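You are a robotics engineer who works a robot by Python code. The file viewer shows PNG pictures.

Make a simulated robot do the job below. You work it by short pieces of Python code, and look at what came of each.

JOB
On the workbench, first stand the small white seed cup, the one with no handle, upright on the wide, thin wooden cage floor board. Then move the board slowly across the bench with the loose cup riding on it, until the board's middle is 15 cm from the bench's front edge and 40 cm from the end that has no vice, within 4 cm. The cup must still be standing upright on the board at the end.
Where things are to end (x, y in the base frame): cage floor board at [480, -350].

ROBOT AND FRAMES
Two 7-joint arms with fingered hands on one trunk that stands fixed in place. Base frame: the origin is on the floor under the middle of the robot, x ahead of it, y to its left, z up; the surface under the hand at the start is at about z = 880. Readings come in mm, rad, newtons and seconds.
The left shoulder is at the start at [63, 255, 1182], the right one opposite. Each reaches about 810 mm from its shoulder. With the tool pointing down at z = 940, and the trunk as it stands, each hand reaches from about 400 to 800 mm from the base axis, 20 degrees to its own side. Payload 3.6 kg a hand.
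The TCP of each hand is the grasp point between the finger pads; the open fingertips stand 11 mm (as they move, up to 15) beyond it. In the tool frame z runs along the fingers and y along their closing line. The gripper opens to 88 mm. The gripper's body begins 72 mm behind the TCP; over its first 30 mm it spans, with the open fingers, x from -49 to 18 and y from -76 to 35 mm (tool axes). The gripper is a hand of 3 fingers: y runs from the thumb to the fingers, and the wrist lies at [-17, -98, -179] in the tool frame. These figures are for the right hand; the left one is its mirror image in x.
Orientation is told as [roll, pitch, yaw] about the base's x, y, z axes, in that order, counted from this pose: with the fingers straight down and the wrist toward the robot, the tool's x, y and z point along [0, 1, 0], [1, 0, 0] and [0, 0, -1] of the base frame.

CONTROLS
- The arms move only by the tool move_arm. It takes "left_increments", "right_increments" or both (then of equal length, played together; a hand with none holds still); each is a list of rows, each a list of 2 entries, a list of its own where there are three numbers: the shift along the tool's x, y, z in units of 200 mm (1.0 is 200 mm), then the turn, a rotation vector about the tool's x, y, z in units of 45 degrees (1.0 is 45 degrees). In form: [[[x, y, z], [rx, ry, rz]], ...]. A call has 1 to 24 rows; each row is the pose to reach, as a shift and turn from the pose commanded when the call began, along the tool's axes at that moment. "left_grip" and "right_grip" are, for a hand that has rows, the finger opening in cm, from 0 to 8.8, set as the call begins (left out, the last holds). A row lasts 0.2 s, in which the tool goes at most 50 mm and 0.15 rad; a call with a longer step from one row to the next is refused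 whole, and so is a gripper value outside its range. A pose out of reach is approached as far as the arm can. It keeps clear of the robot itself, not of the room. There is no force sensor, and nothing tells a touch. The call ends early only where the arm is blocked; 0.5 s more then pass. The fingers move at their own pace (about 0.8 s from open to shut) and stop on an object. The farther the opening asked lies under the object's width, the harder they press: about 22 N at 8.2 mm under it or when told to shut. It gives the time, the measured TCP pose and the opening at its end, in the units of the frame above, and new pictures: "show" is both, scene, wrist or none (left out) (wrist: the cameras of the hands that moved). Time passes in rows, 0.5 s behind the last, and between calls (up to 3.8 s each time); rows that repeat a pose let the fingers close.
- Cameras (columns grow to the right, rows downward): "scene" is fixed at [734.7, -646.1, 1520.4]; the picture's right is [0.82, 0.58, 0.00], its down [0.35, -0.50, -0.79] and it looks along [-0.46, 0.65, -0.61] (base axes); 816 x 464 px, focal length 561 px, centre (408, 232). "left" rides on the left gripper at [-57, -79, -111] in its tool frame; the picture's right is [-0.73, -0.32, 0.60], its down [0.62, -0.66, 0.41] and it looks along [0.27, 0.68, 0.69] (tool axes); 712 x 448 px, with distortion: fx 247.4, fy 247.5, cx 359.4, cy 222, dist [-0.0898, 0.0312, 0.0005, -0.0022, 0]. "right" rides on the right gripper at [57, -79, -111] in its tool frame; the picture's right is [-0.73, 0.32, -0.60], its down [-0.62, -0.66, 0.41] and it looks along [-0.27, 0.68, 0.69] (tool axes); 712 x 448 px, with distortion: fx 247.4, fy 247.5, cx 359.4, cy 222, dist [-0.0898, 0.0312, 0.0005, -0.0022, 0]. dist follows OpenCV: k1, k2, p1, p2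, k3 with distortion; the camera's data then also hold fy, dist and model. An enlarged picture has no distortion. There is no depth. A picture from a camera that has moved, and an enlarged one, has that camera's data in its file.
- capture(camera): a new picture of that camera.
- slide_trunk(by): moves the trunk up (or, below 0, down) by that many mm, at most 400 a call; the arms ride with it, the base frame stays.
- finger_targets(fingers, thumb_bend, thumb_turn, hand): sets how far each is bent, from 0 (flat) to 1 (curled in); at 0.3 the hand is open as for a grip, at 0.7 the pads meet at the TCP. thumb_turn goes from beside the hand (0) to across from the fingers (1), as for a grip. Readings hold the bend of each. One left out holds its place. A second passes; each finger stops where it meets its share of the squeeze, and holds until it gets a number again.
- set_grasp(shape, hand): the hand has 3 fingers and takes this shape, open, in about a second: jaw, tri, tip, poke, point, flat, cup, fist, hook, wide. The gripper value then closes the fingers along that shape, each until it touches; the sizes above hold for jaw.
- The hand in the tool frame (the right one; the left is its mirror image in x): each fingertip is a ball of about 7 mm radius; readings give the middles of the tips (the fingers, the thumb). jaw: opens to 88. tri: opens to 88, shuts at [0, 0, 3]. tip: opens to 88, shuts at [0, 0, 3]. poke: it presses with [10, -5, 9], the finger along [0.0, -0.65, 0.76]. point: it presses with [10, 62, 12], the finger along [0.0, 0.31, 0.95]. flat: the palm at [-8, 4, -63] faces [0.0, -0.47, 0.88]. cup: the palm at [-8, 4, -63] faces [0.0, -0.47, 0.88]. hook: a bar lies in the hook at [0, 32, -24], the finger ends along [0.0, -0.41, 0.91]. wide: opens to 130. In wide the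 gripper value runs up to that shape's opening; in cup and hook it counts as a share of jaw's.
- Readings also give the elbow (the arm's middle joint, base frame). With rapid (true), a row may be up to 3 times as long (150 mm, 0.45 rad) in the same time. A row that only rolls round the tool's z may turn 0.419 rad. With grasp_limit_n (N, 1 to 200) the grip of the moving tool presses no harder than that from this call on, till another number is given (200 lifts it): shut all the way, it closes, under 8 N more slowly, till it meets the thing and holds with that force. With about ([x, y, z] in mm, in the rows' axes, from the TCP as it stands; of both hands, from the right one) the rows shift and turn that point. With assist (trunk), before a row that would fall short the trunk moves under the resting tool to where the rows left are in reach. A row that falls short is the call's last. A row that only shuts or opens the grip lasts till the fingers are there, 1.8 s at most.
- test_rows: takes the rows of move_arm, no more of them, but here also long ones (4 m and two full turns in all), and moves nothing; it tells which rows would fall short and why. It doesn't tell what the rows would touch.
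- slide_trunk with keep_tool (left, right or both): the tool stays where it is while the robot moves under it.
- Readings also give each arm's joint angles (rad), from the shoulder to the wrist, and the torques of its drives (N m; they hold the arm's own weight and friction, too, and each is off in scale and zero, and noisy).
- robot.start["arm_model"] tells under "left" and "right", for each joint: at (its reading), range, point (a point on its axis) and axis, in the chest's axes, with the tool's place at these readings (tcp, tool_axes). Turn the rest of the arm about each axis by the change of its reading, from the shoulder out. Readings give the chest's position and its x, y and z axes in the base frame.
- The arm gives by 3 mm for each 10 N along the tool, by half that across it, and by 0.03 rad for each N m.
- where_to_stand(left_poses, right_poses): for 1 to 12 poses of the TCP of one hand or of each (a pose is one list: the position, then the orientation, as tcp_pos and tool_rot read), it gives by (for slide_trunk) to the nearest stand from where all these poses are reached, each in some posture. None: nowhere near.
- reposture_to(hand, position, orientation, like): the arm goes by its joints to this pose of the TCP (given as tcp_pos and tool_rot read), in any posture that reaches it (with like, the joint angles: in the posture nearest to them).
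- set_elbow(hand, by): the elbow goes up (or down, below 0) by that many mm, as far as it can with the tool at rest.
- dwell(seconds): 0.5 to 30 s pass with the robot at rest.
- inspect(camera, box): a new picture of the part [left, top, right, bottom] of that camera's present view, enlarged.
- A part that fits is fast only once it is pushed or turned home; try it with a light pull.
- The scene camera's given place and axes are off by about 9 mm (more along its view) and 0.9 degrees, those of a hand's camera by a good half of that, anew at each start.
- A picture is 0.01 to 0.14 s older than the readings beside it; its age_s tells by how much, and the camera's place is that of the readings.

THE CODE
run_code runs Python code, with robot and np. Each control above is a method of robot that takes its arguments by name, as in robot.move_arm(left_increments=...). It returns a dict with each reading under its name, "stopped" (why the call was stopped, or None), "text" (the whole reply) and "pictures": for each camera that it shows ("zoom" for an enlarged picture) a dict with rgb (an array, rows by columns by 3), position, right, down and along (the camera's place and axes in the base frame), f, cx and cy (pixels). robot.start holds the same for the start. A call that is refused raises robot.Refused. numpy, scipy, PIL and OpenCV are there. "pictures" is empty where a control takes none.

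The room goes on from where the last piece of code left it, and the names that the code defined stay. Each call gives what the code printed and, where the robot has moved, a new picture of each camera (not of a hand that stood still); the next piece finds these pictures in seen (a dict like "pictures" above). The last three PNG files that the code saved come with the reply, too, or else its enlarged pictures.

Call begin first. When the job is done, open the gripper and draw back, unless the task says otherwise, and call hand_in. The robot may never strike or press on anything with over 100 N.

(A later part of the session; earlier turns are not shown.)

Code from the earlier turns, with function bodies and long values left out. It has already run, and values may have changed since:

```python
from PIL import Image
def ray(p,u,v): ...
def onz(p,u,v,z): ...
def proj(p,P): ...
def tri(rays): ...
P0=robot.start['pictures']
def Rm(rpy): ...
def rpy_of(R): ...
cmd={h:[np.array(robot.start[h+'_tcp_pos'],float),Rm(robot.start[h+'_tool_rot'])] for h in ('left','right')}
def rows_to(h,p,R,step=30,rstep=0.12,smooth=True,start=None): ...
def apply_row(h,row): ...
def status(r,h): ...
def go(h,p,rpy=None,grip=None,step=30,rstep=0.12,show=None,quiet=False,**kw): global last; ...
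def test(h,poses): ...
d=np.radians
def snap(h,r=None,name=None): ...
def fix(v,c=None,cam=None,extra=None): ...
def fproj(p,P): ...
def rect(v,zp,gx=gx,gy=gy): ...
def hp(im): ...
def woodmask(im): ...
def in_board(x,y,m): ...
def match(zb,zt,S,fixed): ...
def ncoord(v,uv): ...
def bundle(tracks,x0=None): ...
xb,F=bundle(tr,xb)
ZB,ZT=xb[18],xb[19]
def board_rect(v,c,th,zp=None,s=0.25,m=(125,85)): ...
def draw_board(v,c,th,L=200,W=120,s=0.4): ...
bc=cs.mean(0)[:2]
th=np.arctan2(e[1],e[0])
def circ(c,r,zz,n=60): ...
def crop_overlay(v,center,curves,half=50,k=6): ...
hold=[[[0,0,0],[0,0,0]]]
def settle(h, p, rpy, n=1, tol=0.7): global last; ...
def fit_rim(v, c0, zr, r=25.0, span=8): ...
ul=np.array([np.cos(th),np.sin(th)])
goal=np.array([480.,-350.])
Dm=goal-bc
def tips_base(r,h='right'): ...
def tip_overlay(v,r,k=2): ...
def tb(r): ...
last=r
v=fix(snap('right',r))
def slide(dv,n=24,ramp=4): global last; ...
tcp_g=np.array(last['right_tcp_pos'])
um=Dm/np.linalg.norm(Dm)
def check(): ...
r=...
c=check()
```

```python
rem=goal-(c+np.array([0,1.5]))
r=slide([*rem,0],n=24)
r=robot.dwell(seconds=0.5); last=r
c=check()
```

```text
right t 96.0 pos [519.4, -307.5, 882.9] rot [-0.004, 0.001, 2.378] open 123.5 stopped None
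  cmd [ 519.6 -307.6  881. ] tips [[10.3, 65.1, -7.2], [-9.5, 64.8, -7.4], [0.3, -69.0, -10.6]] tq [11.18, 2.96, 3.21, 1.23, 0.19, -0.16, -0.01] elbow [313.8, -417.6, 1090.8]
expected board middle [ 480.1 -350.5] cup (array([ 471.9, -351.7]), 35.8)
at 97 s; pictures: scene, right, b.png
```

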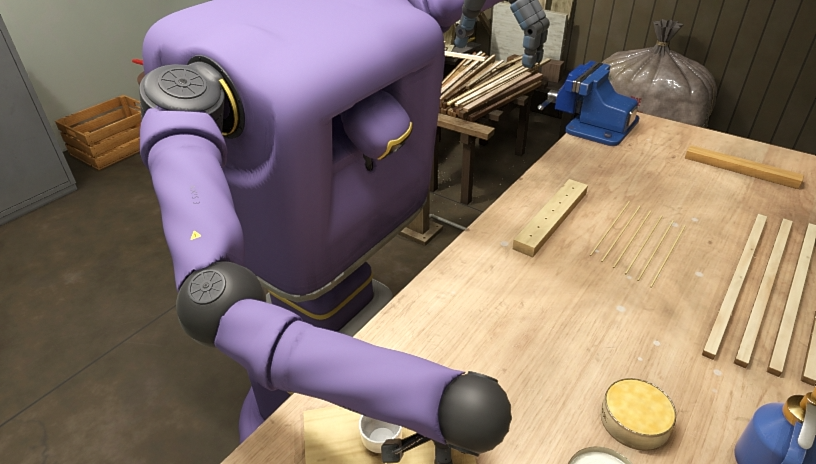

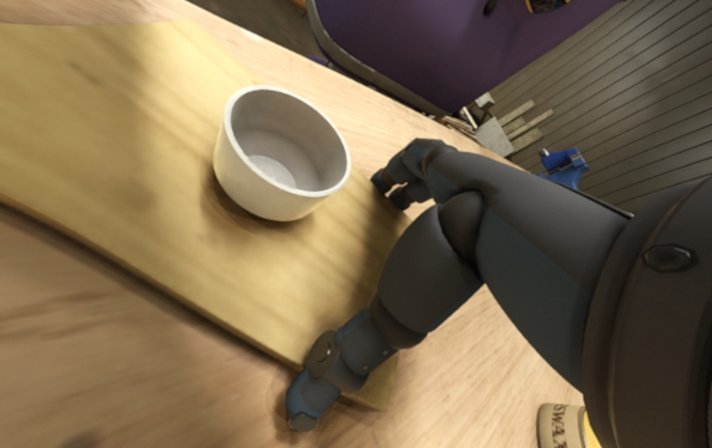

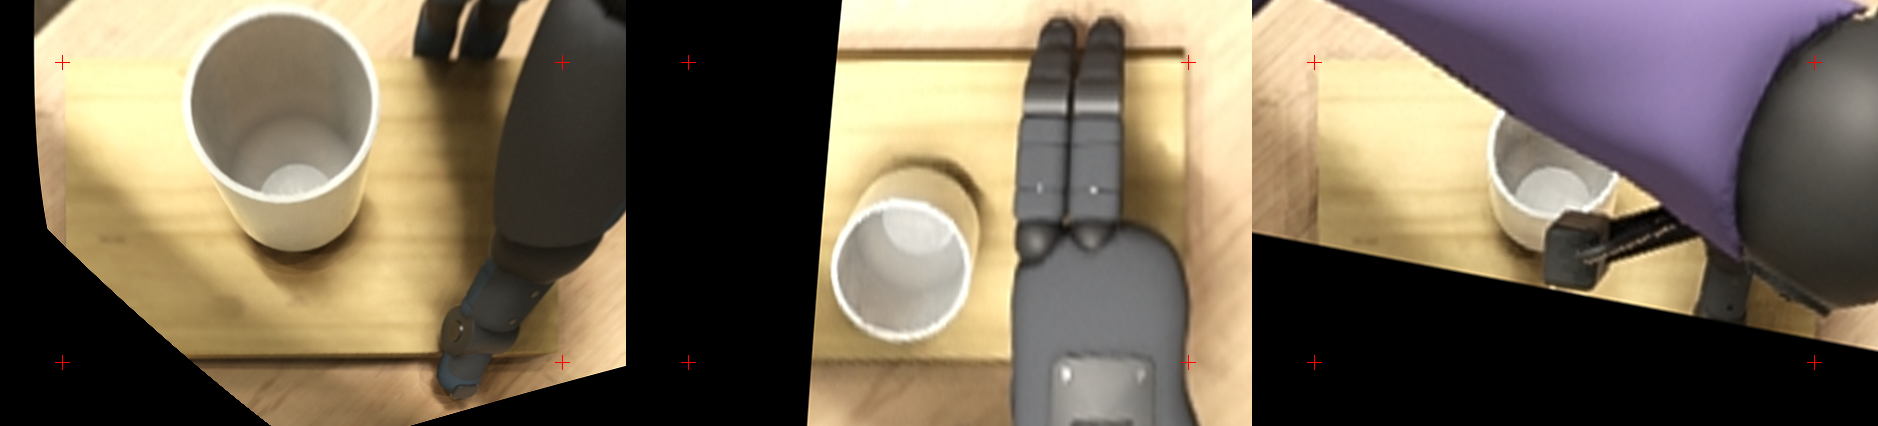

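```python
r=robot.move_arm(right_increments=hold*6,right_grip=13.0); last=r; status(r,'right'); print(r['right_fingertips'])
r=go('right',cmd['right'][0]+[0,0,20],step=3)
r=go('right',cmd['right'][0]+[0,0,110],step=12)
t=test('right',[((520,-380,1080),(0,0,d(90))),((500,-470,1110),(0,0,d(40)))])
if 'every row is in reach' in t['text']:
    r=go('right',(520,-380,1080),(0,0,d(90)),step=25)
    r=go('right',(500,-470,1110),(0,0,d(40)),step=25)
r=robot.dwell(seconds=2.0); last=r
ws=[fix(snap(h,last)) for h in ('right','left','scene')]
Image.fromarray(np.concatenate([draw_board(w,goal,th) for w in ws],1)).save('b.png')
print('cup',[fit_rim(w,goal-5.5*ul,925.5) for w in ws])
Image.fromarray(ws[1]['rgb']).save('left.png')
z=robot.inspect(camera='scene',box=[280,340,500,464]); Image.fromarray(z['pictures']['zoom']['rgb']).save('zs.png')
```

```text
right t 99.1 pos [519.4, -307.1, 882.6] rot [-0.005, -0.002, 2.376] open 128.7 stopped None
[[9.9, 68.6, -10.2], [-9.8, 68.7, -10.2], [0.1, -70.5, -13.0]]
right t 101.0 pos [519.7, -306.5, 902.2] rot [-0.005, -0.003, 2.376] open 129.5 stopped None
right t 103.4 pos [518.8, -306.6, 1013.0] rot [-0.005, -0.002, 2.376] open 129.4 stopped None
every row is in reach
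right fingertips at the last pose, as now bent (base frame): [[548.0, -415.0, 1123.0], [561.0, -430.0, 1123.0], [444.0, -515.0, 1125.0]]
right t 105.1 pos [519.4, -380.1, 1082.9] rot [0.004, -0.001, 1.569] open 129.4 stopped None
right t 107.2 pos [500.0, -469.9, 1111.5] rot [0.001, -0.001, 0.7] open 129.4 stopped None
cup [(array([ 476.4, -352. ]), 35.1), (array([ 476.4, -357.6]), 31.2), (array([ 474. , -351.8]), 31.8)]
at 109 s; pictures: scene, right, b.png, left.png, zs.png
```

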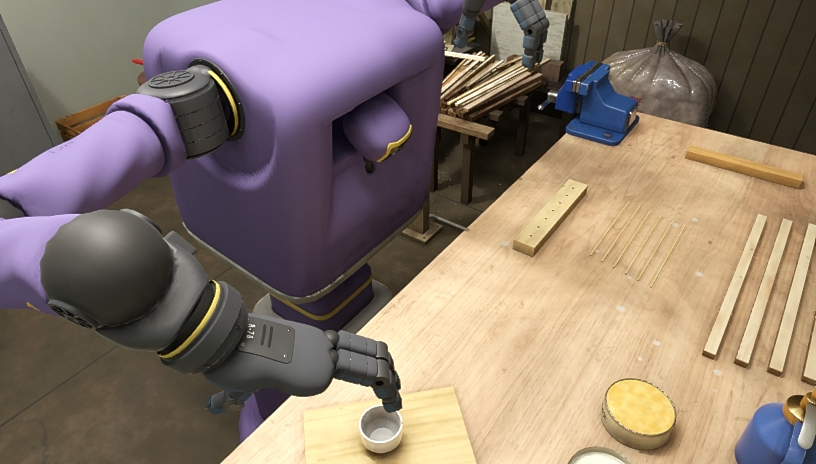

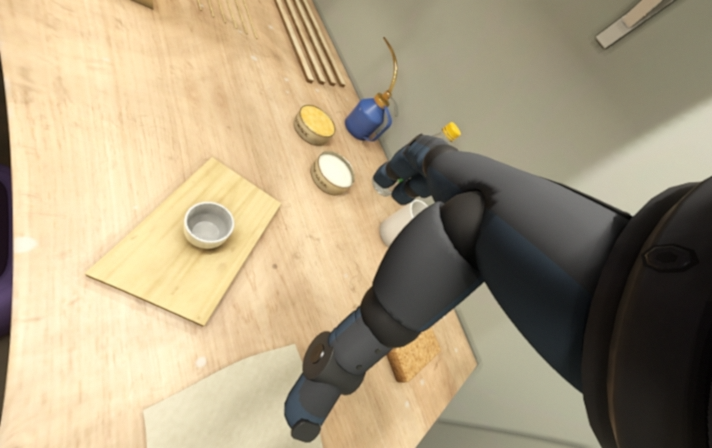

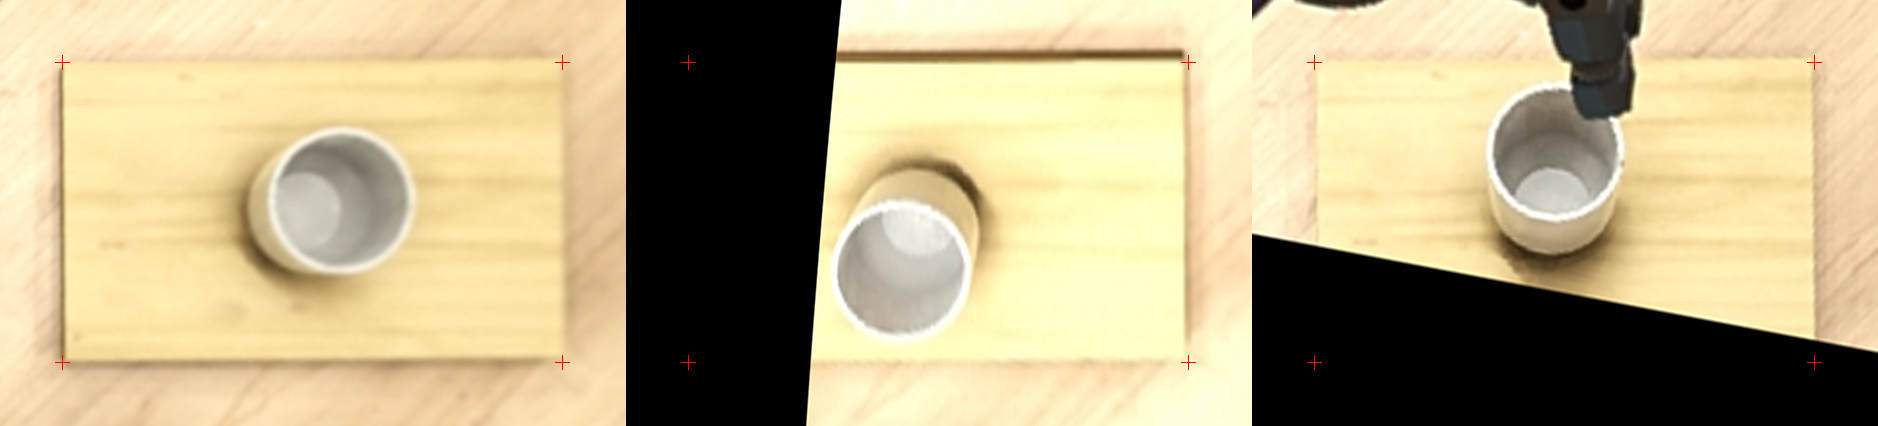

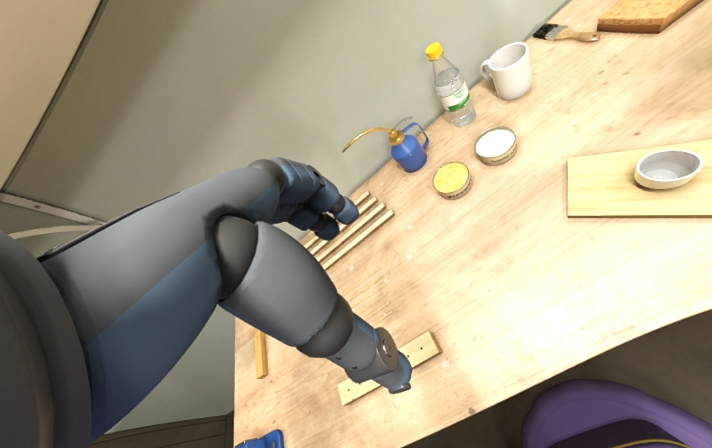

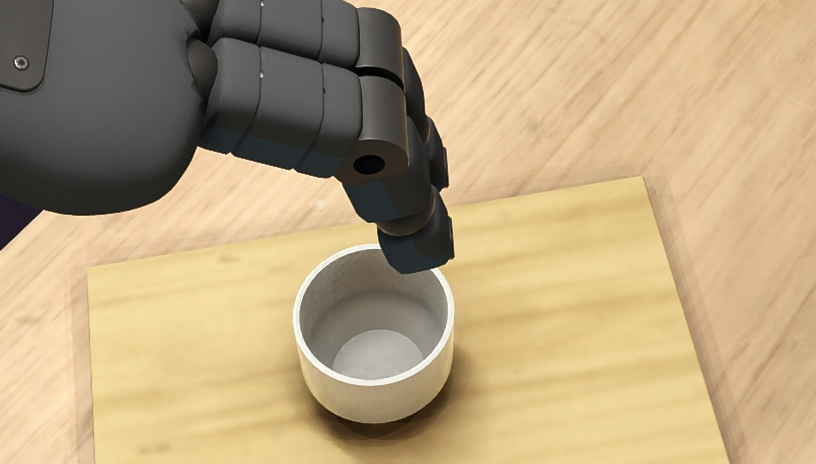

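```python
r=robot.dwell(seconds=3.0); last=r
w=fix(snap('right',r))
cs=np.array([onz(w,*uv,ZT) for uv in [(86,274),(212,157),(281,205),(203,323)]]); m=cs.mean(0); print('board middle',m)
fe=np.array([onz(w,*uv,ZB) for uv in [(8,120),(13,240),(7,380)]]); print('front edge',fe[:,0],'->',m[0]-fe[:,0].mean())
en=np.array([onz(w,*uv,ZB) for uv in [(477,366),(416,446)]]); print('bench end',en[:,1],'->',m[1]-en[:,1].mean())
print('cup',fit_rim(w,goal-5.5*ul,925.5))
ims=[rect(a,ZB)[0:800,:560] for a in (F[2],F[9],w)]
Image.fromarray(np.concatenate(ims,1)).save('rect.png')
s0=P0['scene']['rgb']; s1=robot.capture(camera='scene')['pictures']['scene']['rgb']
Image.fromarray(np.concatenate([s0,s1],1)).save('cmp.png')
```

```text
board middle [ 479.  -349.1  892.8]
front edge [328.9 329.1 329.5] -> 149.817064747607
bench end [-747.5 -745.5] -> 397.42718402174785
cup (array([ 476.4, -352. ]), 35.5)
at 112 s; pictures: scene, rect.png, cmp.png
```

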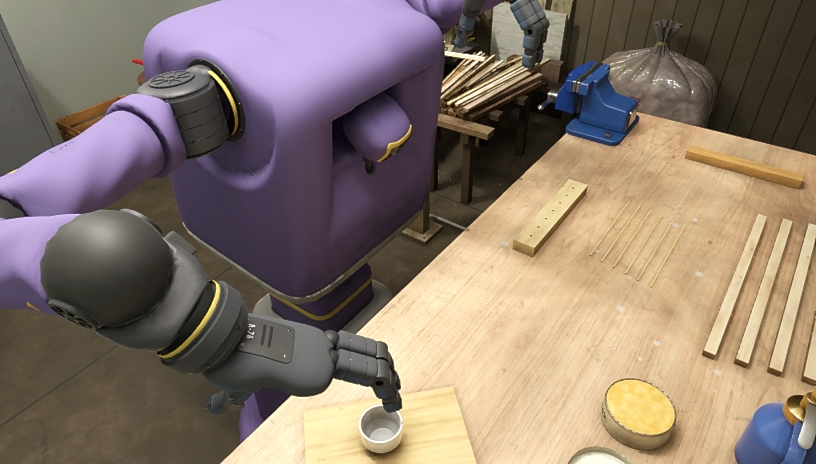

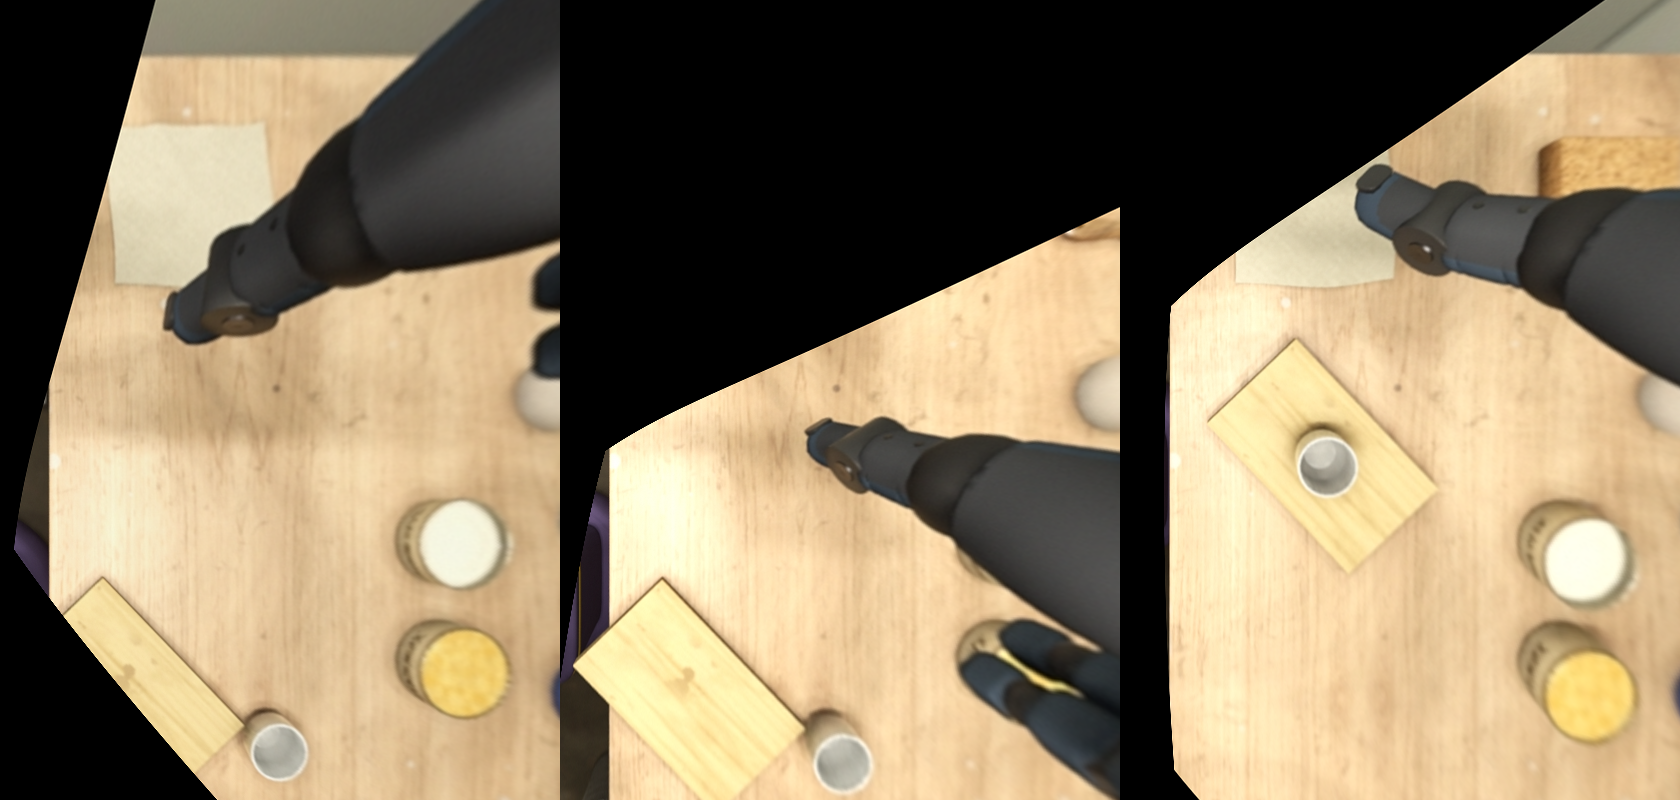

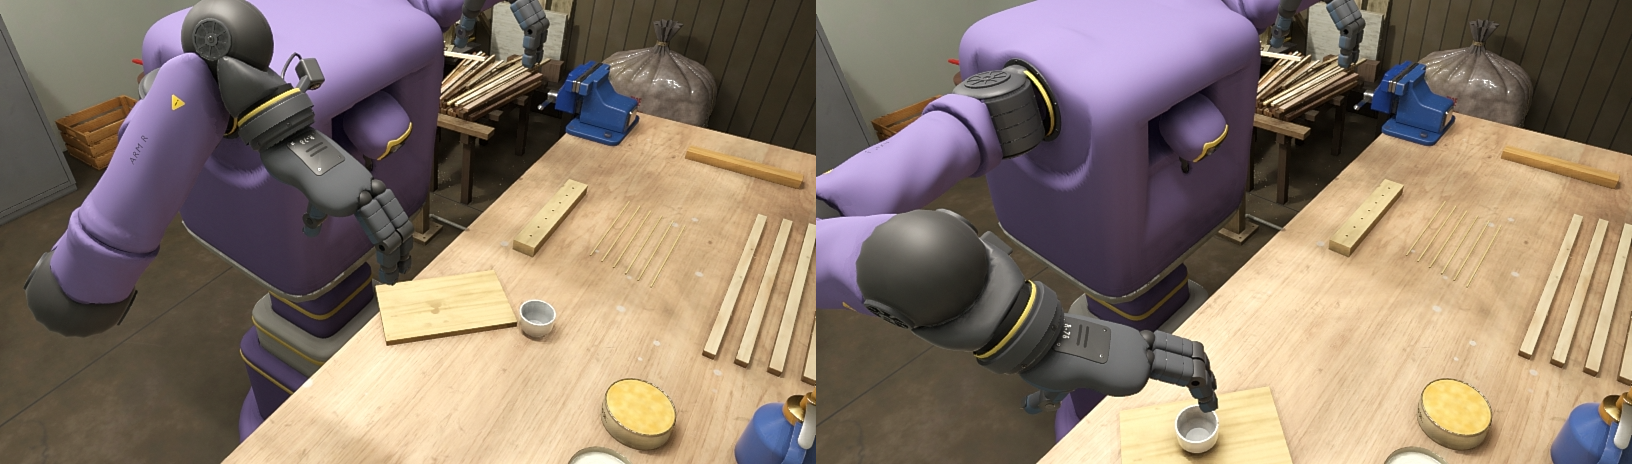

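Request:
hand_in()

```text
Handed in.
```

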